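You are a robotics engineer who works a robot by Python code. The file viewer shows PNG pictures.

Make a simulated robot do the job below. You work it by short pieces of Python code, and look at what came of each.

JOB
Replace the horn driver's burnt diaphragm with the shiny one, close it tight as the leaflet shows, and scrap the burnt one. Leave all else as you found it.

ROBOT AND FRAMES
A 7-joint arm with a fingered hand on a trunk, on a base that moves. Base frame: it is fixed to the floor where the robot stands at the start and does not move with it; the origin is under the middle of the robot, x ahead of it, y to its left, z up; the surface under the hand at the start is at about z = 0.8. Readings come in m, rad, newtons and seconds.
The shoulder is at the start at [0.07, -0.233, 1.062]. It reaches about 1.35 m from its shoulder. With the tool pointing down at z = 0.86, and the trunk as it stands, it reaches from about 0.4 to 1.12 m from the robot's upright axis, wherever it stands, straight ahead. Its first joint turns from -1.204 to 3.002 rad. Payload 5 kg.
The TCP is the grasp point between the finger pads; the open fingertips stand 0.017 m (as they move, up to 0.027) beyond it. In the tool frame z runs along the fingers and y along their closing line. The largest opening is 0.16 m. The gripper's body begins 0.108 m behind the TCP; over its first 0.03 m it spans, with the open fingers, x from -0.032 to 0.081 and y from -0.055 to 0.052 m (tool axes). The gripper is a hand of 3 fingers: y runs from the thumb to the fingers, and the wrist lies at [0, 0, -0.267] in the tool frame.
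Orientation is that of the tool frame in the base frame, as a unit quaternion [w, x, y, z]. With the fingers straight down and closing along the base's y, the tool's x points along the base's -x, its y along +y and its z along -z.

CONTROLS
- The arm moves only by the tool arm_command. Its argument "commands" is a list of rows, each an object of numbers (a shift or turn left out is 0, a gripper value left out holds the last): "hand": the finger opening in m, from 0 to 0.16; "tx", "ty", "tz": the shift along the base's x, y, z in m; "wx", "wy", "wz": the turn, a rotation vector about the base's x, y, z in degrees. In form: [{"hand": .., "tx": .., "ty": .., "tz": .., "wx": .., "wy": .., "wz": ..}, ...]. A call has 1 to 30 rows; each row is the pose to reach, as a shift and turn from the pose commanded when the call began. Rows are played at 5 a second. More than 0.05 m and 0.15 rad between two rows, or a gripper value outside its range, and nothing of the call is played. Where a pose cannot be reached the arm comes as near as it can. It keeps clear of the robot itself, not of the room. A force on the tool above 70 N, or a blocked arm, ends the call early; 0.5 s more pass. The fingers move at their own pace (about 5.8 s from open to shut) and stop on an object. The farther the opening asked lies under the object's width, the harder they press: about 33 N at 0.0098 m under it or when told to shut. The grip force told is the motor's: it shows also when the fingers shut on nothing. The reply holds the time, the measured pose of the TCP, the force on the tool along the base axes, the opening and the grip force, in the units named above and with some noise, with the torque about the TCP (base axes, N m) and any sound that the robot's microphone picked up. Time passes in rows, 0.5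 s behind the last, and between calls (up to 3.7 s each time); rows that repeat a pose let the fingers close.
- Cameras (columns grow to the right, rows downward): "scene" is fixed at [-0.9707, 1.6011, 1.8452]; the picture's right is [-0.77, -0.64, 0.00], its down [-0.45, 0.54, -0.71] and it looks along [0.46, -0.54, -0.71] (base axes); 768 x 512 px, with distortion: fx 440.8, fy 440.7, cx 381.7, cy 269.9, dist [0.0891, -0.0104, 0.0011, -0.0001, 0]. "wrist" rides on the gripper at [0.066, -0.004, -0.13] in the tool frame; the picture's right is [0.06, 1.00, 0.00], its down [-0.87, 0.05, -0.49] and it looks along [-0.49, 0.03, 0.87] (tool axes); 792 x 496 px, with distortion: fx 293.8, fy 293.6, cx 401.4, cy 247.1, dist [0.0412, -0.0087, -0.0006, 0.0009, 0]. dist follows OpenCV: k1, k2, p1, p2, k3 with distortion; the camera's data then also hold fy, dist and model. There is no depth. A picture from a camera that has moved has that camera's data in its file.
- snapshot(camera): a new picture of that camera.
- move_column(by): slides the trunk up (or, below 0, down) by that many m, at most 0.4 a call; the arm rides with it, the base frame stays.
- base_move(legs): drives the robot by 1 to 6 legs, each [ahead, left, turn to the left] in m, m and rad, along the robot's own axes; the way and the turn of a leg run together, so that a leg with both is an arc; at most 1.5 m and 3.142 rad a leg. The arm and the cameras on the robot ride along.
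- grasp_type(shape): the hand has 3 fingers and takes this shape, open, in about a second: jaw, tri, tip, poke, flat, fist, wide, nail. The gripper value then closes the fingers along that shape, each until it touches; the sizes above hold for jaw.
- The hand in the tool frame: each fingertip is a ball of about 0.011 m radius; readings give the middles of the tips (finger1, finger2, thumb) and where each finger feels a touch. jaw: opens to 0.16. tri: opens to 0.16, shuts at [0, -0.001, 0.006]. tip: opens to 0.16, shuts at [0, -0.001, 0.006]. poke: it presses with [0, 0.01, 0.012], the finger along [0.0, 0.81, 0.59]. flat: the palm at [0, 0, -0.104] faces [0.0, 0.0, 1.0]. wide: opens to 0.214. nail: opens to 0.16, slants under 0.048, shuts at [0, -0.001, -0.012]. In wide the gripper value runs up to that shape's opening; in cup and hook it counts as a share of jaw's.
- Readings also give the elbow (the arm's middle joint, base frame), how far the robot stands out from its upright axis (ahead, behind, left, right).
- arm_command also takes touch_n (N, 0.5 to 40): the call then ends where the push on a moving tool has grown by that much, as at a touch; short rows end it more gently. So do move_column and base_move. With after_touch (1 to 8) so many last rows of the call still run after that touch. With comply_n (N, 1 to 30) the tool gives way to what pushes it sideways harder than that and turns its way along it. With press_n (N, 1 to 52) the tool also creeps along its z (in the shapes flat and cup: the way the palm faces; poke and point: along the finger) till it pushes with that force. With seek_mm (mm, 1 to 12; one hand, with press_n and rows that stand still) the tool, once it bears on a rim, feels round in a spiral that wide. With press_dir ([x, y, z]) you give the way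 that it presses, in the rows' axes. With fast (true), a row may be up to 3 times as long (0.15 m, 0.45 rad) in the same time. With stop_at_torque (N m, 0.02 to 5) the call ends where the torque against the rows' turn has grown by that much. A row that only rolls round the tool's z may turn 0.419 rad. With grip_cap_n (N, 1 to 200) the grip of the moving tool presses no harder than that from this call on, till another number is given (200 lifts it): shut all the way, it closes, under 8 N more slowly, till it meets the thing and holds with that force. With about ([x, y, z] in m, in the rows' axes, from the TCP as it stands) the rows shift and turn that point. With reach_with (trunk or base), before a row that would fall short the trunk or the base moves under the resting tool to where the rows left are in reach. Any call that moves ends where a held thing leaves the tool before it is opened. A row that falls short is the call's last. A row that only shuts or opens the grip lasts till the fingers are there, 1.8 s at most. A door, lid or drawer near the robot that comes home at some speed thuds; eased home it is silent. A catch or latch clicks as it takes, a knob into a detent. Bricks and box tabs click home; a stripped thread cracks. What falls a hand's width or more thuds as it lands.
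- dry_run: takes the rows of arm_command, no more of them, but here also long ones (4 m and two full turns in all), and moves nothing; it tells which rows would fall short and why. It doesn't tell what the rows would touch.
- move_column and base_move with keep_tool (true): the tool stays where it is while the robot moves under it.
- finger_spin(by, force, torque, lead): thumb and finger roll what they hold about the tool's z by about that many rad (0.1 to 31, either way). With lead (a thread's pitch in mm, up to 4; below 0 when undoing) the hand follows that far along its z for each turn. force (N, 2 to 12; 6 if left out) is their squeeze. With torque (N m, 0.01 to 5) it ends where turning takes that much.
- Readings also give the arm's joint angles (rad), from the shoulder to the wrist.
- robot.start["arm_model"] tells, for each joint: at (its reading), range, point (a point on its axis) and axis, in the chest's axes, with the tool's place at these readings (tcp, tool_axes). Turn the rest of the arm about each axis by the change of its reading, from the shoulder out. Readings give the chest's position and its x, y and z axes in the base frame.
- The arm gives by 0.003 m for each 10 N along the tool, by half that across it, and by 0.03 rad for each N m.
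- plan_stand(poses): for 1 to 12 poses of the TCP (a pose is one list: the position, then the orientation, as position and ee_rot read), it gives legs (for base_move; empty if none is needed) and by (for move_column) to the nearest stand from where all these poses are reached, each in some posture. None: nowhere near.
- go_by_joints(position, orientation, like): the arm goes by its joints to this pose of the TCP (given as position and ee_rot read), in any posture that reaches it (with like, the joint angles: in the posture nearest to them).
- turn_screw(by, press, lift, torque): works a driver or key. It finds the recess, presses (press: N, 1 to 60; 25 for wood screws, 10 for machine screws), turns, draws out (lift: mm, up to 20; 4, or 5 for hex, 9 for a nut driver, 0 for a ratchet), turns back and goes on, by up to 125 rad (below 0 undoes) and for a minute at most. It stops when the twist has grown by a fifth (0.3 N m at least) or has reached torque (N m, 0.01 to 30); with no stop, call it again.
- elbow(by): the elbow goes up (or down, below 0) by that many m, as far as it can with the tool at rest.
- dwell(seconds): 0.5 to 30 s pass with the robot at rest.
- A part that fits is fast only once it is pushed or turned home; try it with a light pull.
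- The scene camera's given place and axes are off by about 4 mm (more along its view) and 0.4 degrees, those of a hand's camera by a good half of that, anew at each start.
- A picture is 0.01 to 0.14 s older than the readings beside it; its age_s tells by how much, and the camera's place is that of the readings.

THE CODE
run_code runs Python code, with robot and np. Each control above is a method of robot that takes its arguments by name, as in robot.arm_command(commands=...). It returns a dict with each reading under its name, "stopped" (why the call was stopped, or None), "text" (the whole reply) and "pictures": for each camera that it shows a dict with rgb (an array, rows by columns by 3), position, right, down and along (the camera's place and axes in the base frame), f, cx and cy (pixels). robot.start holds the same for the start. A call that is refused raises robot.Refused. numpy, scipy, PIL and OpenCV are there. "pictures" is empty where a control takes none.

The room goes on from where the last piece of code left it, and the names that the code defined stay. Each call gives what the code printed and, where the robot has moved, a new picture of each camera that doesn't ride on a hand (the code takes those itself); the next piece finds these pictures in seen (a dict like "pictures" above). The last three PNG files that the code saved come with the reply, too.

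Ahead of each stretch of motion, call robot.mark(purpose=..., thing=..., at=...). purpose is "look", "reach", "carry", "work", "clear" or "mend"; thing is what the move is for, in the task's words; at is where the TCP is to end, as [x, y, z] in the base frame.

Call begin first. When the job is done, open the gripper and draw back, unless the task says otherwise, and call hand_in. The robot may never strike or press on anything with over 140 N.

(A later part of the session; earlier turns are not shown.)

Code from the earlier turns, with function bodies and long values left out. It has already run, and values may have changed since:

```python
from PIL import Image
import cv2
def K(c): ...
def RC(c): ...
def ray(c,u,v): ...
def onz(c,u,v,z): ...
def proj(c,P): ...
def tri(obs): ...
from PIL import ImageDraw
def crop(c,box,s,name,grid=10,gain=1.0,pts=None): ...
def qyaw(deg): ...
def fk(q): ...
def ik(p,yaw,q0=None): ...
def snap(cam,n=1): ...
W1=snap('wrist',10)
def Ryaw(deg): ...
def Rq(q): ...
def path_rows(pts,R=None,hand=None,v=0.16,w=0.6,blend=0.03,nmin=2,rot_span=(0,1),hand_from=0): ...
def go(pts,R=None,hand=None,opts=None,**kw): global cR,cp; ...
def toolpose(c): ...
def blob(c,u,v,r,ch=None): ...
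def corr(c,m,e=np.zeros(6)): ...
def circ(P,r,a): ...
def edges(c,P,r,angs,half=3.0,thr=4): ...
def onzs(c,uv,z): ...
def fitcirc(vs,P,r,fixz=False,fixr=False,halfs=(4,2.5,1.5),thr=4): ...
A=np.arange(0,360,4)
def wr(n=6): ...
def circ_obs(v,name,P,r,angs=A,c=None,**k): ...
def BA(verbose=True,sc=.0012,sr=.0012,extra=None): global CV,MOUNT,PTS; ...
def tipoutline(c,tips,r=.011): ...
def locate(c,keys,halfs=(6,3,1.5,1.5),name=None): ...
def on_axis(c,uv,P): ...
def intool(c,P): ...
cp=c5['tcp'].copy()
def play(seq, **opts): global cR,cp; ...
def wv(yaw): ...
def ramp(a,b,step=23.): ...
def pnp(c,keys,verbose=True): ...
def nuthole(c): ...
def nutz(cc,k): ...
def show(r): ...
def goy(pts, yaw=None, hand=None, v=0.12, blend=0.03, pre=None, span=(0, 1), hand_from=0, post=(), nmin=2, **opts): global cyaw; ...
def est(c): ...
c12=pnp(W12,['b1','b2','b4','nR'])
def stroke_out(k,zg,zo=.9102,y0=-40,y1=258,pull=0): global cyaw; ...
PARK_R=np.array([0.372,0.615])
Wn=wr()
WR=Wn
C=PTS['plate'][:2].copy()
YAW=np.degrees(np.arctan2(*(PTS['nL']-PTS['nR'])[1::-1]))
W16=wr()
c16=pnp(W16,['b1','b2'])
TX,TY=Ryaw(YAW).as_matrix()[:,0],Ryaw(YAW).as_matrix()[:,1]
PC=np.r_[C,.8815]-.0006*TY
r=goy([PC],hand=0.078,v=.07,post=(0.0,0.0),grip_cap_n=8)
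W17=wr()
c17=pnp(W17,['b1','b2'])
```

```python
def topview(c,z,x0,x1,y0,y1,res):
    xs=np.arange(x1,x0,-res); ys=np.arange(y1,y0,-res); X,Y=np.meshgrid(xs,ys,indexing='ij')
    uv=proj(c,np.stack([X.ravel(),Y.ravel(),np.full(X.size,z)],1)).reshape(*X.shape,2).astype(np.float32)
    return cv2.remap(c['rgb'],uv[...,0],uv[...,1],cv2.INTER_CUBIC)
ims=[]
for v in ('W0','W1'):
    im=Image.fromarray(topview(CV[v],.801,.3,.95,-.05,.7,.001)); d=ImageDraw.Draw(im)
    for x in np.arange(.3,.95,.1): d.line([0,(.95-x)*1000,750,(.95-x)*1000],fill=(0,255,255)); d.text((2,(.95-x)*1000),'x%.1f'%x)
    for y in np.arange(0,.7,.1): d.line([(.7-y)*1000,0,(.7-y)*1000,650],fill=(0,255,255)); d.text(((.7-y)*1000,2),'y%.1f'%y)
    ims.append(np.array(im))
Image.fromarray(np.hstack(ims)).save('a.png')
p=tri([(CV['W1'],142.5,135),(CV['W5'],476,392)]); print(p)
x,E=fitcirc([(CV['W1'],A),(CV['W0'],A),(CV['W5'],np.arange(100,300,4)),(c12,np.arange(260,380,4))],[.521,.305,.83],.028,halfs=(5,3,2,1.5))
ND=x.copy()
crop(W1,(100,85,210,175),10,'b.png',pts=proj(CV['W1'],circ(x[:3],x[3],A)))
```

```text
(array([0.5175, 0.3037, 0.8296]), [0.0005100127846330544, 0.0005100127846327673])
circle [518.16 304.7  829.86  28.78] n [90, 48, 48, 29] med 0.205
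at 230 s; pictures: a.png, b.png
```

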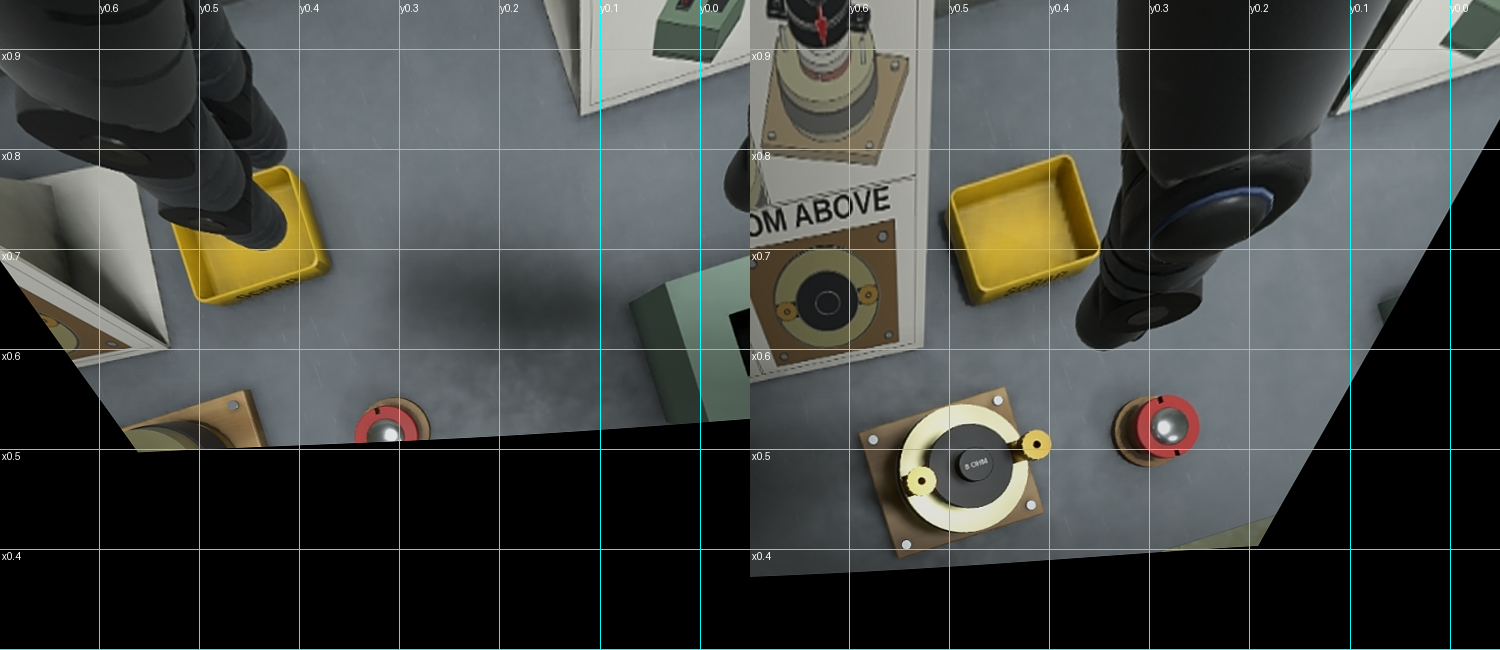

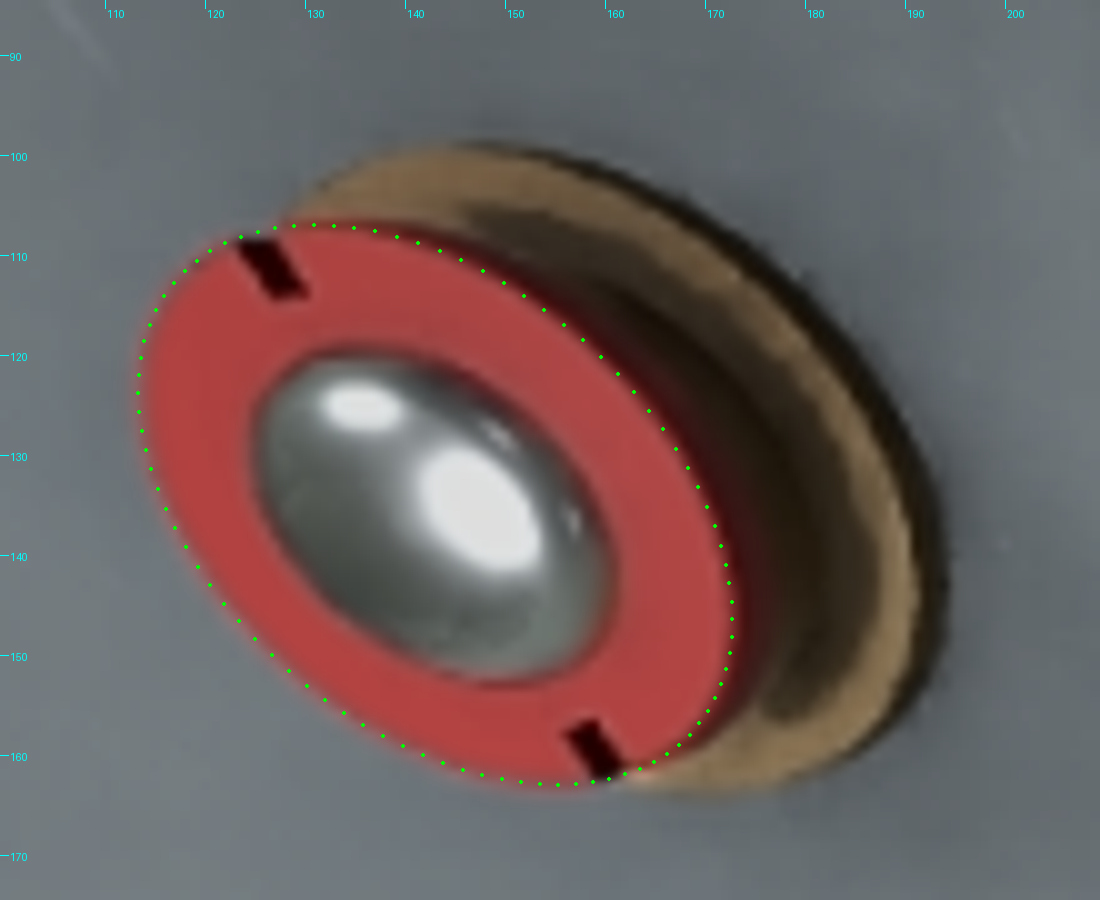

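```python
PARK_C=np.array([0.545,0.19])
robot.mark(purpose='carry',thing='black back cap to the table',at=[*PARK_C,0.821])
r=goy([cp+[0,0,.028]],v=.04,touch_n=6)
W18=wr(); c18=pnp(W18,['b1','b2'])
crop(W18,(230,60,570,320),4,'a.png',gain=1.3)
crop(snap('scene',4),(255,105,335,175),12,'b.png',gain=1.4)
```

```text
t: 232.1 | position: [0.4787, 0.5005, 0.9091] | force: [-0.4, -0.1, -1.0] | moment: [-0.01, -0.01, 0.0] | width: 0.0599 | grip_force: 8.4 | fingertips: [[0.0148, 0.0397, 0.0061], [-0.015, 0.0412, 0.0062], [-0.0004, -0.0416, 0.0049]] | touch: [[0.0127, 0.0323, 0.0064], [-0.0132, 0.0321, 0.0057], [-0.0012, -0.0316, 0.0048]] | joint angles: [2.269, 0.182, -1.951, 1.958, -1.08, 0.543, -0.103] | stopped: None
cmd [0.4774 0.5016 0.9095] meas-cmd [ 0.0013 -0.0011 -0.0004] rot err deg [0.0676 0.0924 0.128 ]
cam tcp [0.4789 0.5017 0.91  ] -cmd [0.0016 0.0001 0.0005] -read [0.0002 0.0012 0.0009] rot [0.1389 0.0372 0.0999]
pnp tcp [0.478  0.5016 0.9092] -cmd [ 0.0006  0.     -0.0003] rot-cmd [0.109  0.0743 0.0609] px 0.08
at 232 s; pictures: scene, a.png, b.png
```

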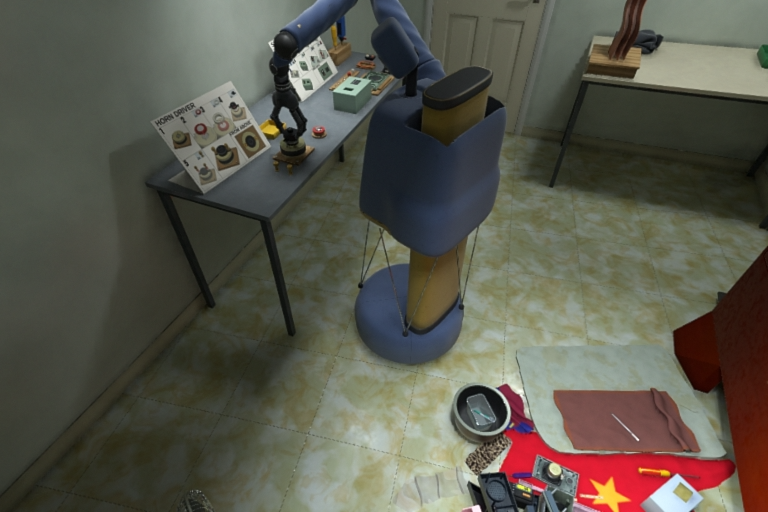

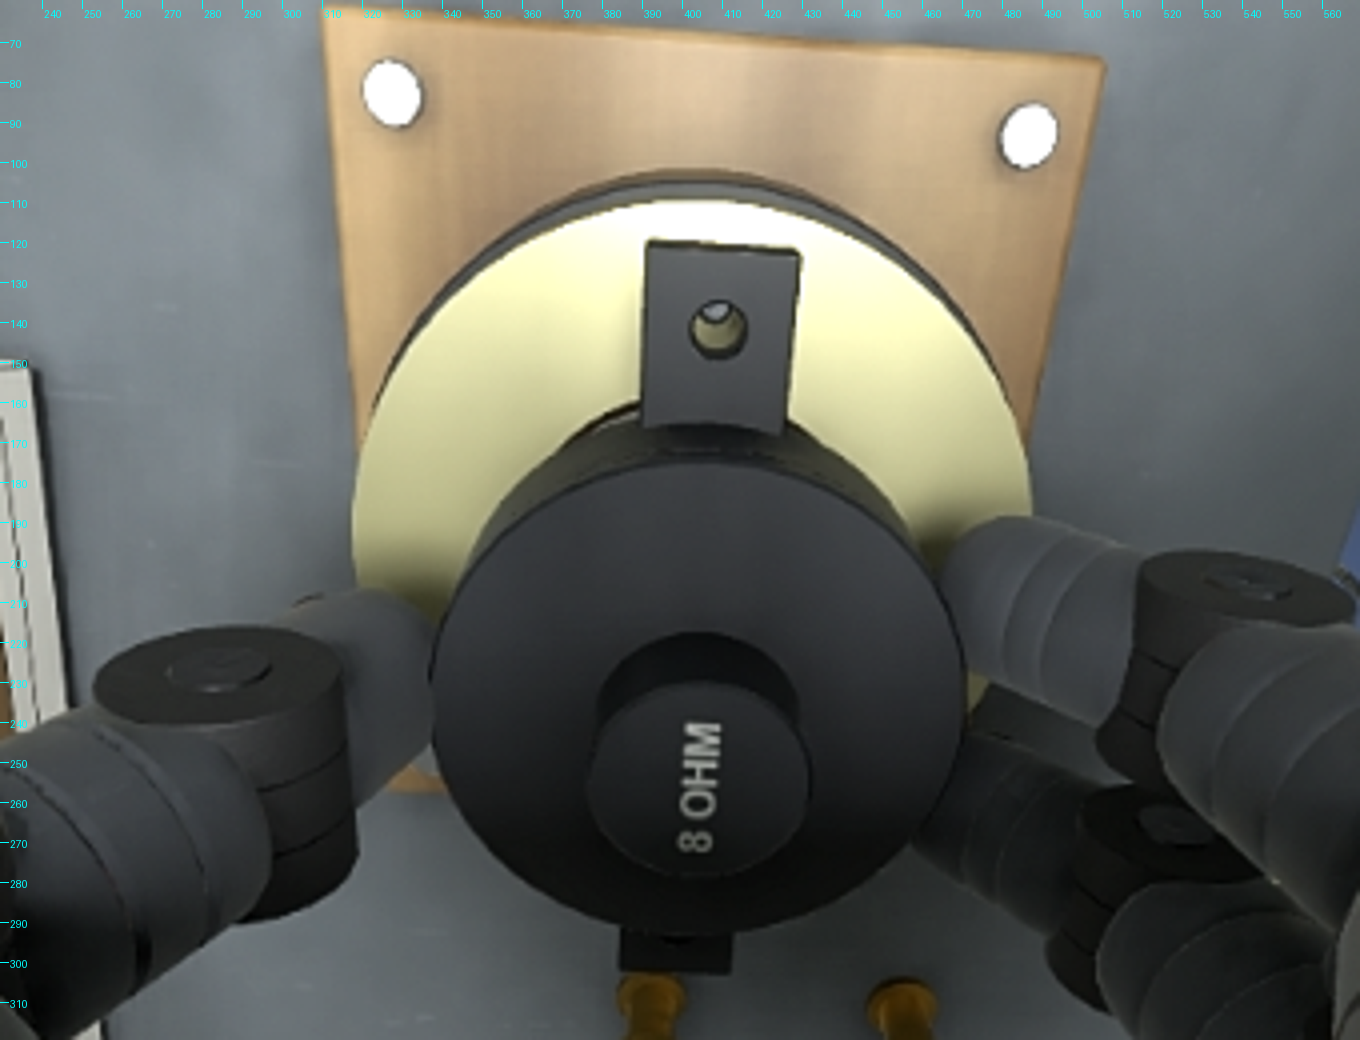

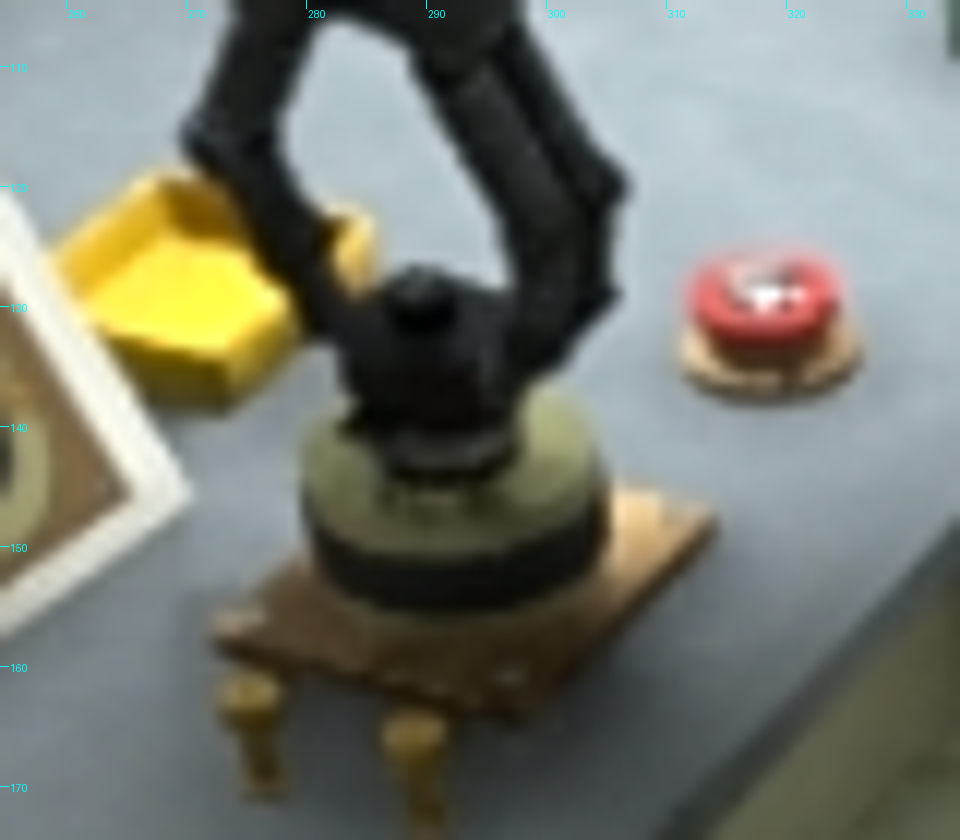

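```python
r=goy([[*cp[:2],.928],[*PARK_C,.915],[*PARK_C,.829]],v=.17)
r=goy([[*PARK_C,.815]],v=.010,touch_n=2.5)
W19=wr()
Image.fromarray(W19['rgb']).resize((1584,992),Image.LANCZOS).save('b.png')
```

```text
t: 236.2 | position: [0.5447, 0.1888, 0.8278] | force: [0.3, -0.1, -0.9] | moment: [0.01, 0.01, -0.03] | width: 0.0599 | grip_force: 8.1 | fingertips: [[0.0148, 0.0397, 0.0061], [-0.015, 0.0412, 0.0062], [-0.0004, -0.0416, 0.0049]] | touch: [[0.0116, 0.0321, 0.0052], [-0.0129, 0.0325, 0.0063], [-0.0018, -0.0318, 0.0052]] | joint angles: [2.236, 0.642, -2.21, 2.044, -1.155, 0.367, -0.576] | stopped: None
cmd [0.545 0.19  0.829] meas-cmd [-0.0003 -0.0012 -0.0012] rot err deg [0.0676 0.0924 0.128 ]
t: 238.3 | position: [0.5454, 0.1894, 0.8208] | force: [-0.8, -0.1, -0.4] | moment: [-0.02, -0.02, 0.03] | width: 0.0599 | grip_force: 7.8 | fingertips: [[0.0148, 0.0397, 0.0061], [-0.015, 0.0412, 0.0062], [-0.0004, -0.0416, 0.0049]] | touch: [[0.0112, 0.0322, 0.0064], [-0.0125, 0.031, 0.0063], [-0.0012, -0.0322, 0.0055]] | joint angles: [2.224, 0.644, -2.21, 2.046, -1.152, 0.354, -0.574] | stopped in row 8: the force on the tool changed by as much as was asked; the commanded pose now lies on the row's line, as far along as the tool got | stopped: stopped in row 8: the force on the tool changed by as much as was asked; the commanded pose now lies on the row's line, as far along as the tool got
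cmd [0.545 0.19  0.815] meas-cmd [ 0.0004 -0.0006  0.0058] rot err deg [0.0676 0.0924 0.128 ]
cam tcp [0.5457 0.1906 0.8207] -cmd [0.0007 0.0006 0.0057] -read [ 0.0003  0.0012 -0.0001] rot [0.0196 0.1085 0.1248]
at 238 s; pictures: scene, b.png
```

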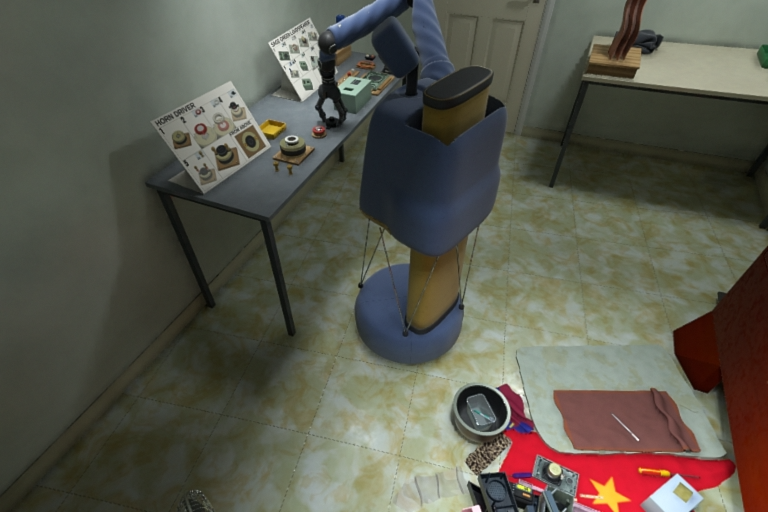

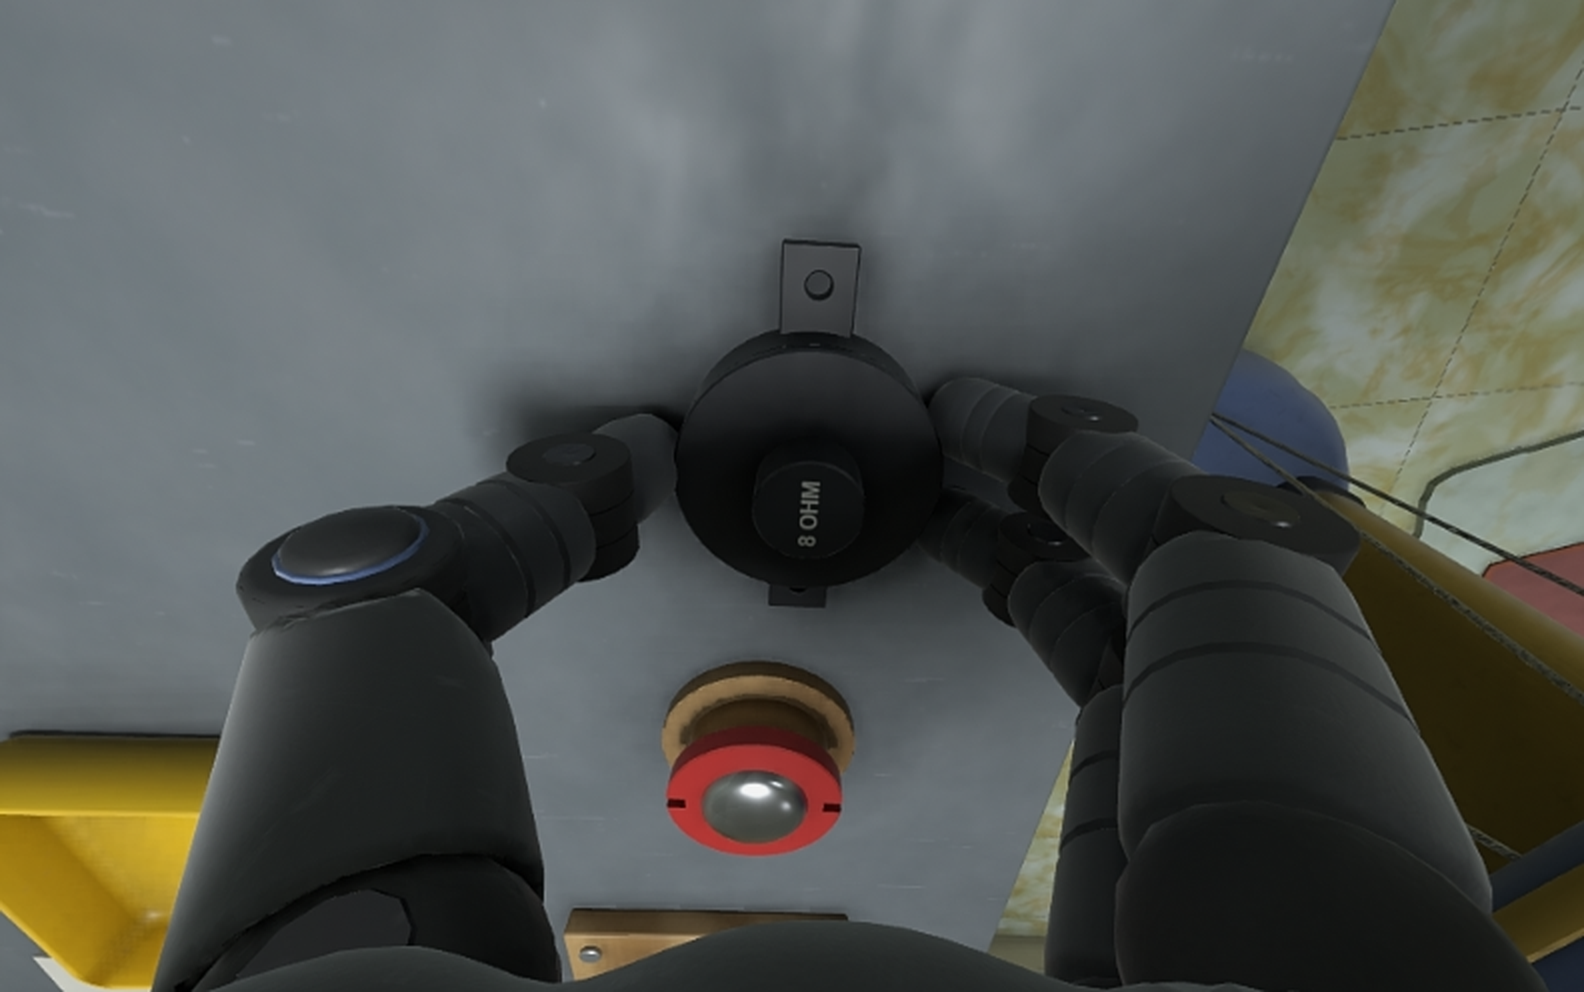

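```python
cp[2]=0.8208
robot.mark(purpose='clear',thing='black back cap',at=[*PARK_C,0.87])
r=goy([[*PARK_C,0.868]],pre=[0.076,0.076],v=.1)
W20=wr(4)
robot.mark(purpose='reach',thing='white ring on the burnt diaphragm',at=[*C,0.88])
r=goy([[*PARK_C,0.93],[*C,0.93],[*C,0.908]],v=.17)
W21=wr(); c21=pnp(W21,['b1','b2'])
crop(W21,(290,90,510,300),6,'a.png',gain=1.1)
```

```text
t: 240.7 | position: [0.5435, 0.1897, 0.8669] | force: [0.5, 0.1, -0.2] | moment: [0.02, 0.02, 0.04] | width: 0.0754 | grip_force: 0.1 | fingertips: [[0.0151, 0.0479, 0.0062], [-0.0146, 0.0484, 0.0057], [0.0005, -0.0506, 0.005]] | joint angles: [2.276, 0.649, -2.178, 2.035, -1.199, 0.421, -0.588] | stopped: None
cmd [0.545 0.19  0.868] meas-cmd [-0.0015 -0.0003 -0.0011] rot err deg [ 0.0924 -0.0676  0.128 ]
cam tcp [0.5449 0.1894 0.8681] -cmd [-0.0001 -0.0006  0.0001] -read [ 0.0014 -0.0003  0.0012] rot [0.1584 0.0058 0.0473]
t: 244.6 | position: [0.4753, 0.5006, 0.9076] | force: [0.0, 0.2, -0.7] | moment: [0.04, 0.0, 0.01] | width: 0.0754 | grip_force: 0.1 | fingertips: [[0.0151, 0.0479, 0.0062], [-0.0146, 0.0484, 0.0057], [0.0005, -0.0506, 0.005]] | joint angles: [2.231, 0.194, -1.908, 1.96, -1.136, 0.52, -0.113] | stopped: None
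cmd [0.4768 0.5014 0.908 ] meas-cmd [-0.0015 -0.0008 -0.0004] rot err deg [0.0676 0.0924 0.128 ]
cam tcp [0.4769 0.5012 0.909 ] -cmd [ 0.0001 -0.0002  0.001 ] -read [0.0016 0.0006 0.0014] rot [0.0769 0.0856 0.1487]
pnp tcp [0.4766 0.5004 0.9077] -cmd [-0.0002 -0.001  -0.0003] rot-cmd [0.0706 0.0863 0.076 ] px 0.1
at 245 s; pictures: scene, a.png
```

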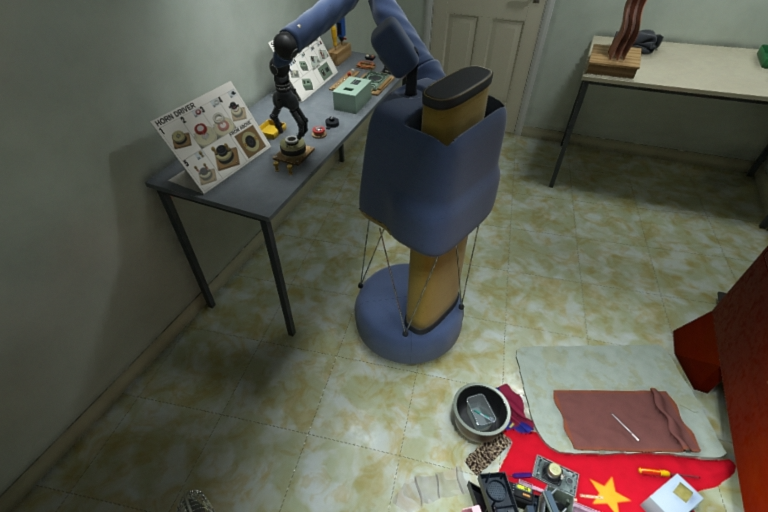

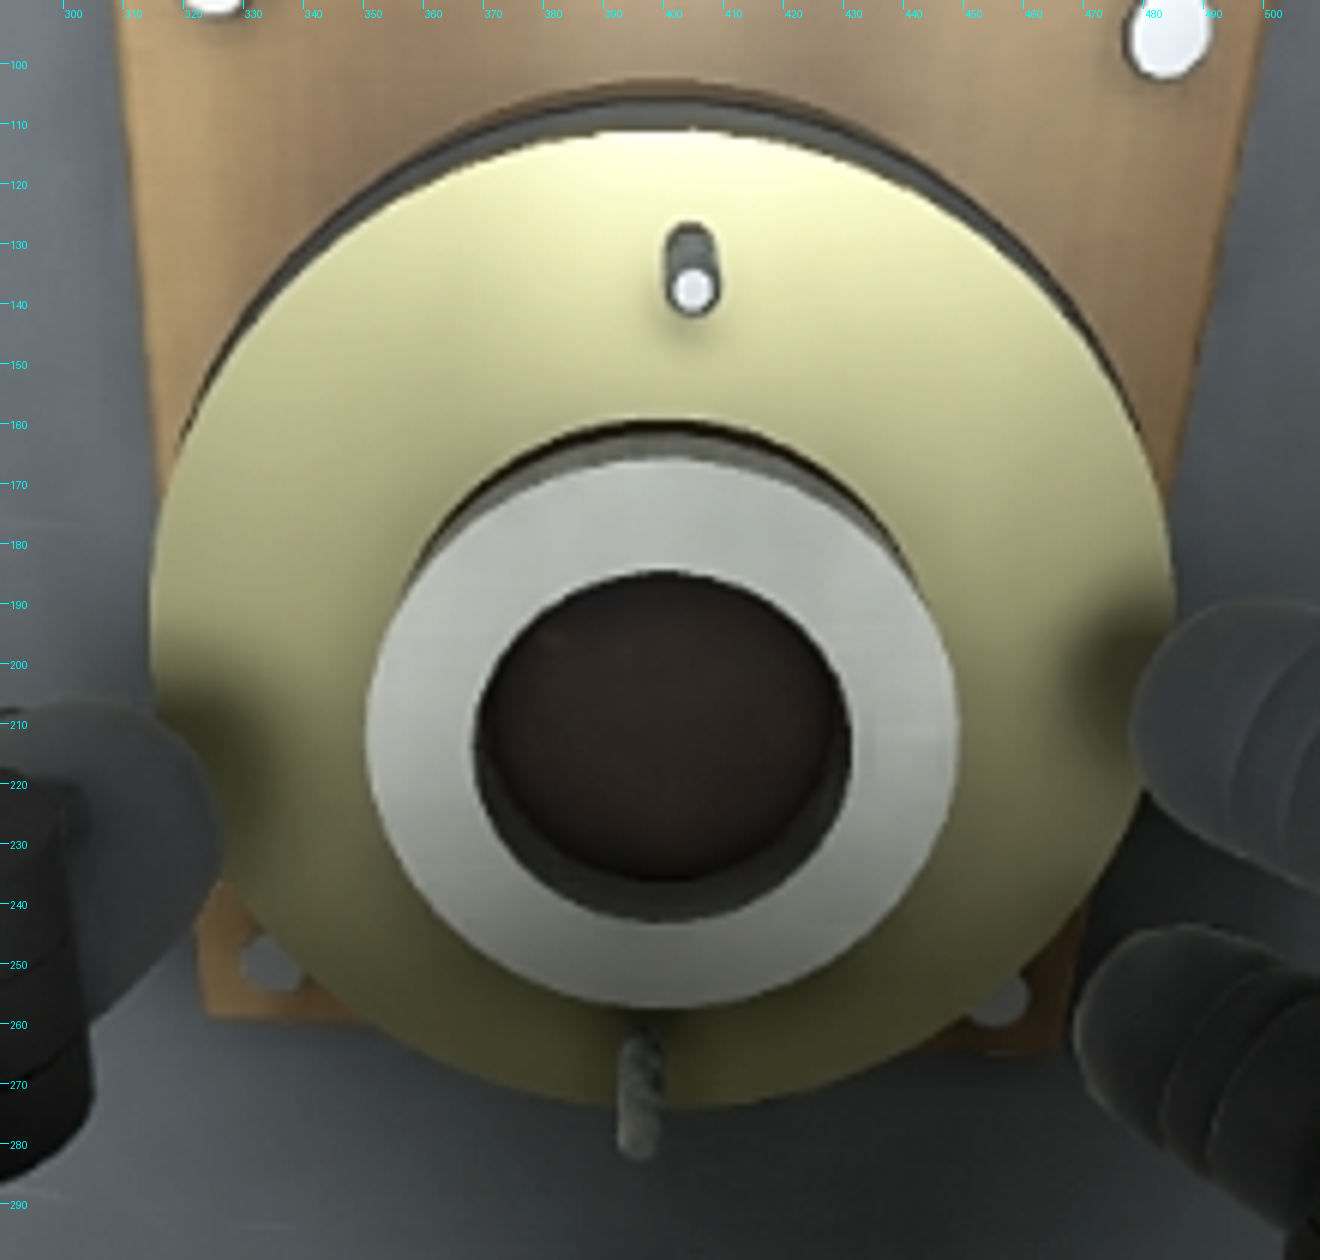

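```python
c21=locate(W21,['b1','b2','plate'],halfs=(3,1.5)) if False else c21
x,E=fitcirc([(c21,np.arange(-20,230,3))],PTS['plate'],.054,fixz=True,halfs=(2,1.5))
for z in (.874,.877,.880):
    fitcirc([(c21,np.arange(-20,230,3))],[*C,z],.0288,fixz=True); fitcirc([(c21,A)],[*C,z],.0185,fixz=True)
print('outer front edges',[on_axis(c21,(400,v),np.r_[C,0]+TX*.0288) for v in (159.3,161.5,165.6)])
print('inner back edges',[on_axis(c21,(399.5,v),np.r_[C,0]-TX*.0185) for v in (236.3,243)])
c19=est(W19); c20=est(W20)
print([on_axis(c19,(378,v),ND[:3]+TX*.0288) for v in (363,374)])
x,E=fitcirc([(CV['W1'],A),(c19,A),(c20,A)],ND[:3],.0288,halfs=(3,2,1.5))
crop(W19,(320,320,440,435),10,'a.png',gain=1.3,pts=list(proj(c19,circ(x[:3],x[3],A)))+list(proj(c19,circ(x[:3]-[0,0,.007],x[3],np.arange(220,360,6)))))
crop(W20,(300,250,460,410),8,'b.png',gain=1.3)
crop(W21,(340,150,460,270),10,'c.png',gain=2.5)
```

```text
circle [476.78 501.25 860.66  53.87] n [75] med 0.069
circle [476.2  502.87 874.    29.62] n [84] med 0.05
circle [476.2  502.87 874.    19.05] n [90] med 0.058
circle [476.66 501.66 877.    29.07] n [84] med 0.049
circle [476.67 501.66 877.    18.7 ] n [90] med 0.056
circle [477.14 500.45 880.    28.53] n [84] med 0.045
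circle [477.14 500.45 880.    18.35] n [90] med 0.054
outer front edges [array([0.487 , 0.4745, 0.8612]), array([0.487 , 0.4745, 0.8665]), array([0.487 , 0.4745, 0.8758])]
inner back edges [array([0.4705, 0.5187, 0.8684]), array([0.4705, 0.5187, 0.8775])]
[array([0.5277, 0.2775, 0.8235]), array([0.5272, 0.2773, 0.8314])]
circle [518.26 304.74 829.82  28.84] n [89, 89, 89] med 0.243
at 245 s; pictures: a.png, b.png, c.png
```

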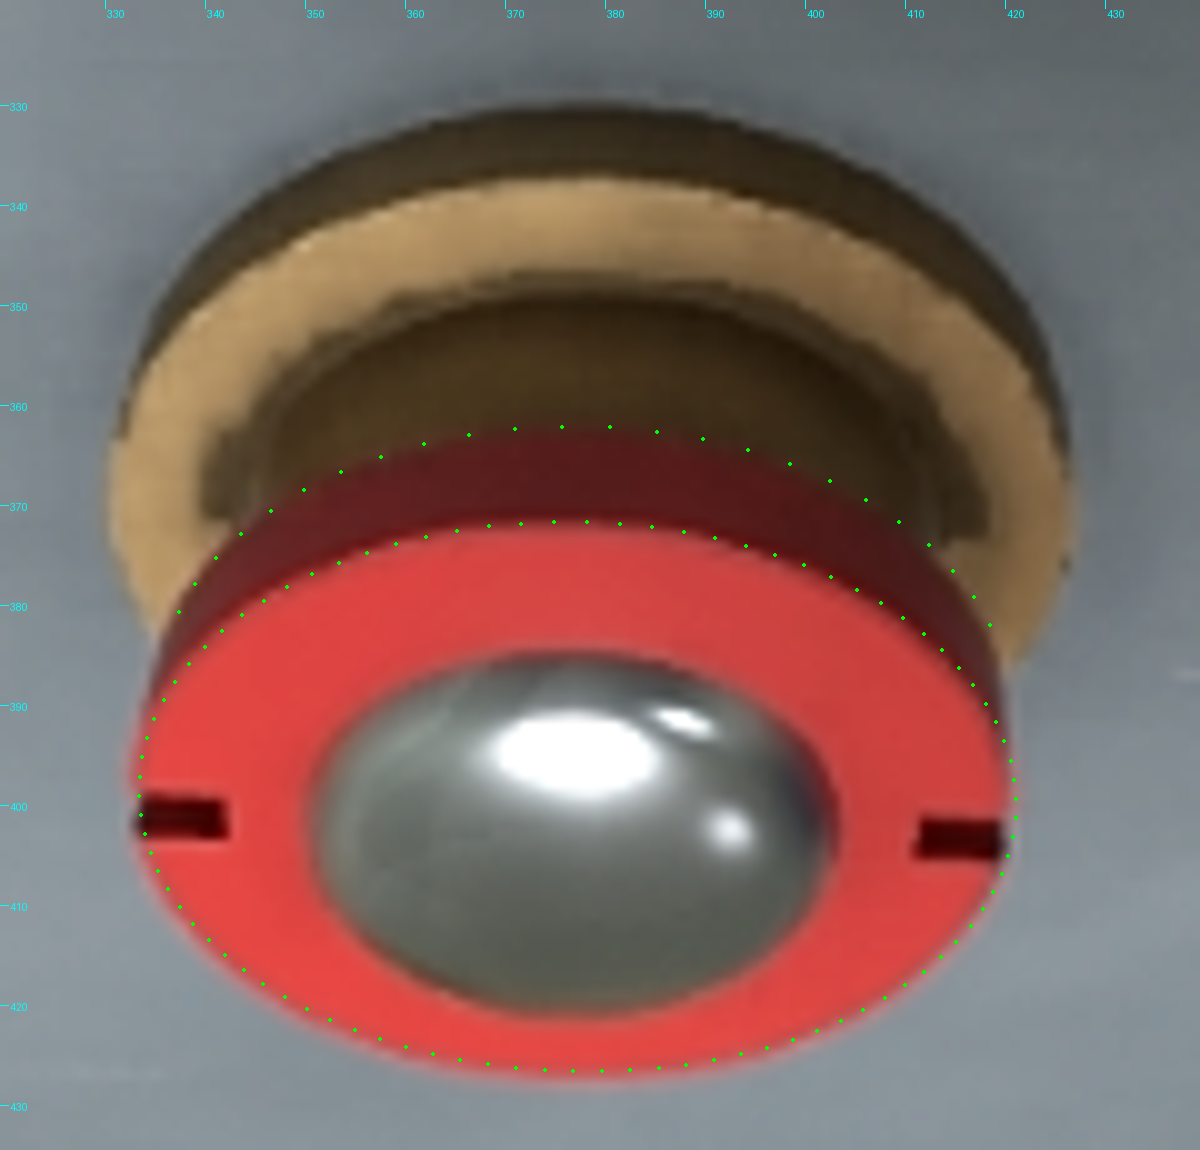

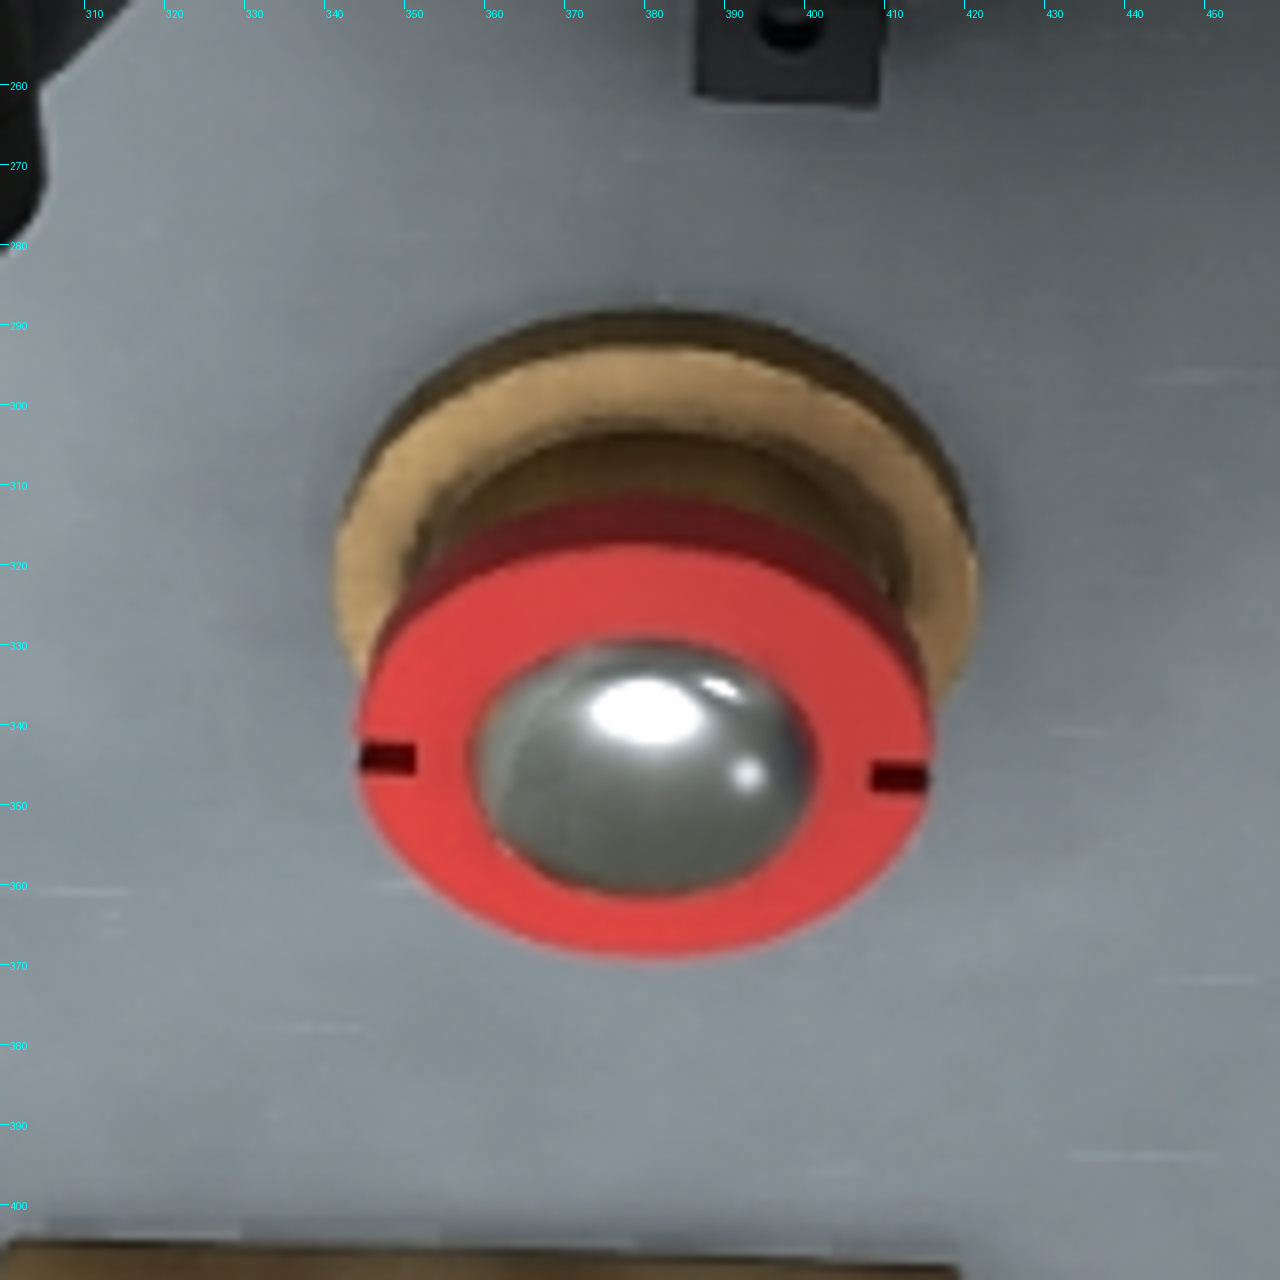

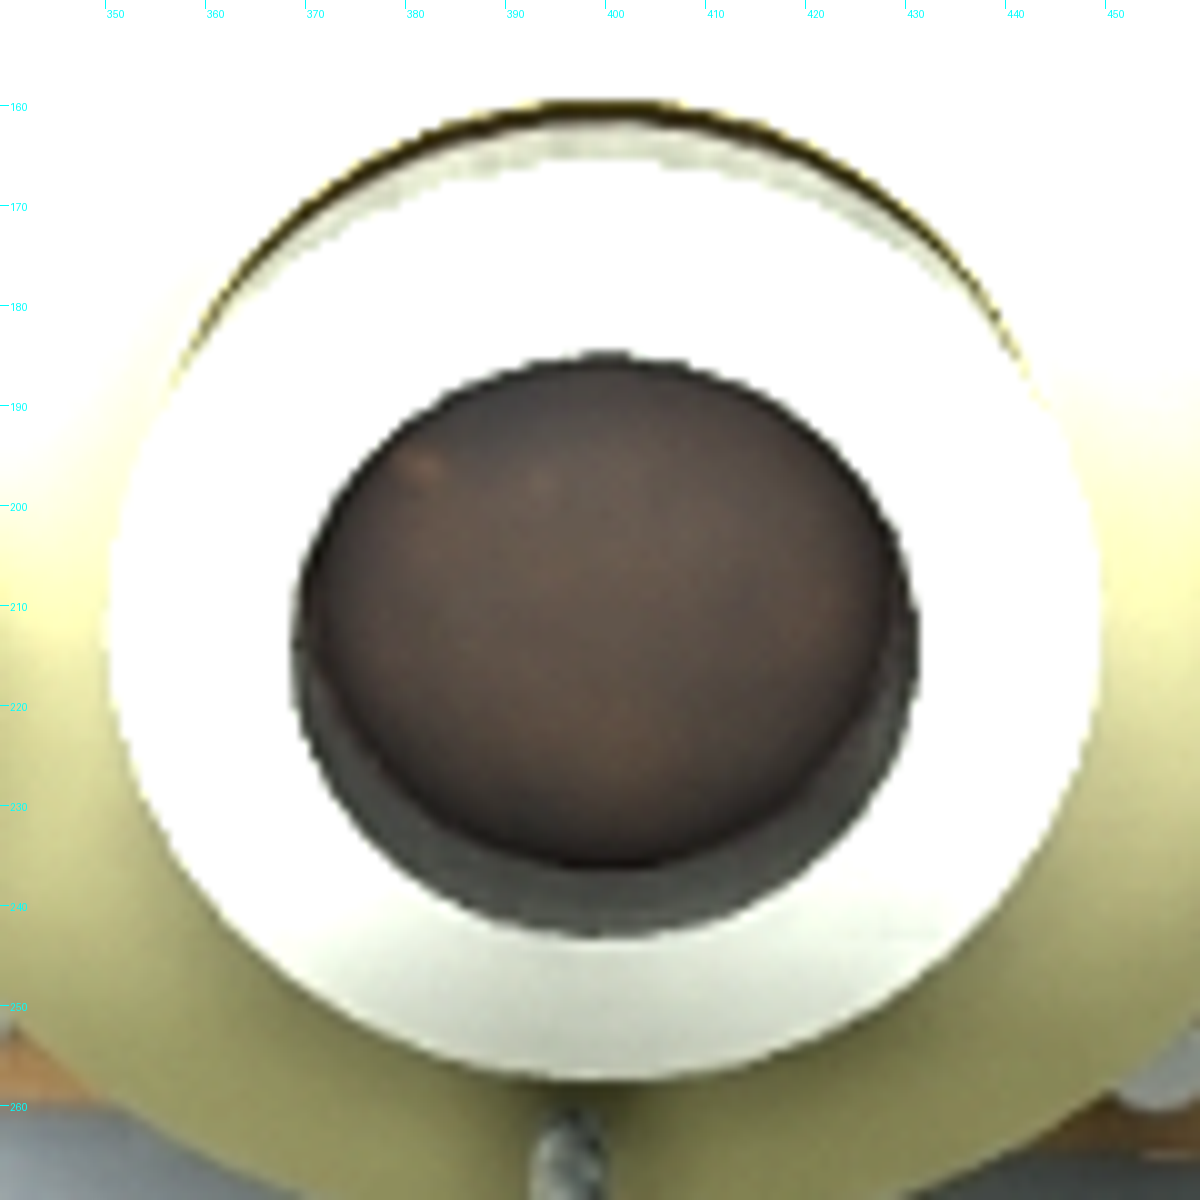

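```python
PR=np.r_[C,.8822]-.0004*TY+[0,.0005,0]
r=goy([PR],hand=0.068,v=.06,post=(0.0,0.0),grip_cap_n=8)
W22=wr(); c22=pnp(W22,['b1','b2'])
PARK_G=np.array([0.675,0.29])
robot.mark(purpose='carry',thing='white ring to the table',at=[*PARK_G,0.816])
if r['width']>0.045:
    r=goy([cp+[0,0,.024]],v=.05)
W23=wr(); c23=pnp(W23,['b1','b2'])
crop(W22,(280,110,530,320),5,'a.png',gain=1.2)
crop(W23,(280,110,530,320),5,'b.png',gain=1.2)
```

```text
t: 247.2 | position: [0.4764, 0.5014, 0.882] | force: [-0.7, 0.7, -0.5] | mean force: [0.3, -0.08, -0.2] | moment: [0.03, -0.02, 0.04] | width: 0.0512 | grip_force: 8.3 | fingertips: [[0.0154, 0.0365, 0.0068], [-0.0148, 0.0361, 0.0056], [0.0, -0.0372, 0.0055]] | touch: [[0.0121, 0.0285, 0.0057], [-0.0099, 0.0293, 0.0063], [0.0009, -0.0272, 0.005]] | joint angles: [2.196, 0.187, -1.918, 1.967, -1.126, 0.478, -0.103] | stopped: None
cmd [0.4772 0.502  0.8822] meas-cmd [-0.0008 -0.0006 -0.0002] rot err deg [0.0676 0.0924 0.128 ]
cam tcp [0.4778 0.5028 0.8824] -cmd [0.0006 0.0008 0.0002] -read [0.0014 0.0014 0.0004] rot [0.1018 0.0222 0.1146]
pnp tcp [0.4774 0.5022 0.8818] -cmd [ 0.0002  0.0002 -0.0004] rot-cmd [0.0872 0.0565 0.0489] px 0.1
t: 248.3 | position: [0.4766, 0.501, 0.9065] | force: [-0.1, -0.7, 0.0] | moment: [-0.01, -0.01, 0.0] | width: 0.0509 | grip_force: 7.9 | fingertips: [[0.0154, 0.0365, 0.0068], [-0.0148, 0.0361, 0.0056], [0.0, -0.0372, 0.0055]] | touch: [[0.012, 0.028, 0.0058], [-0.0103, 0.0286, 0.0067], [0.0012, -0.0268, 0.0053]] | joint angles: [2.229, 0.19, -1.911, 1.957, -1.133, 0.518, -0.113] | stopped: None
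cmd [0.4772 0.502  0.9062] meas-cmd [-0.0006 -0.001   0.0003] rot err deg [ 0.0924 -0.0676  0.128 ]
cam tcp [0.4788 0.5022 0.9061] -cmd [ 0.0016  0.0002 -0.0001] -read [ 0.0022  0.0012 -0.0004] rot [ 0.0057 -0.0307 -0.0733]
pnp tcp [0.4779 0.5022 0.9059] -cmd [ 0.0007  0.0002 -0.0003] rot-cmd [ 0.0566 -0.0508 -0.0007] px 0.05
at 248 s; pictures: scene, a.png, b.png
```

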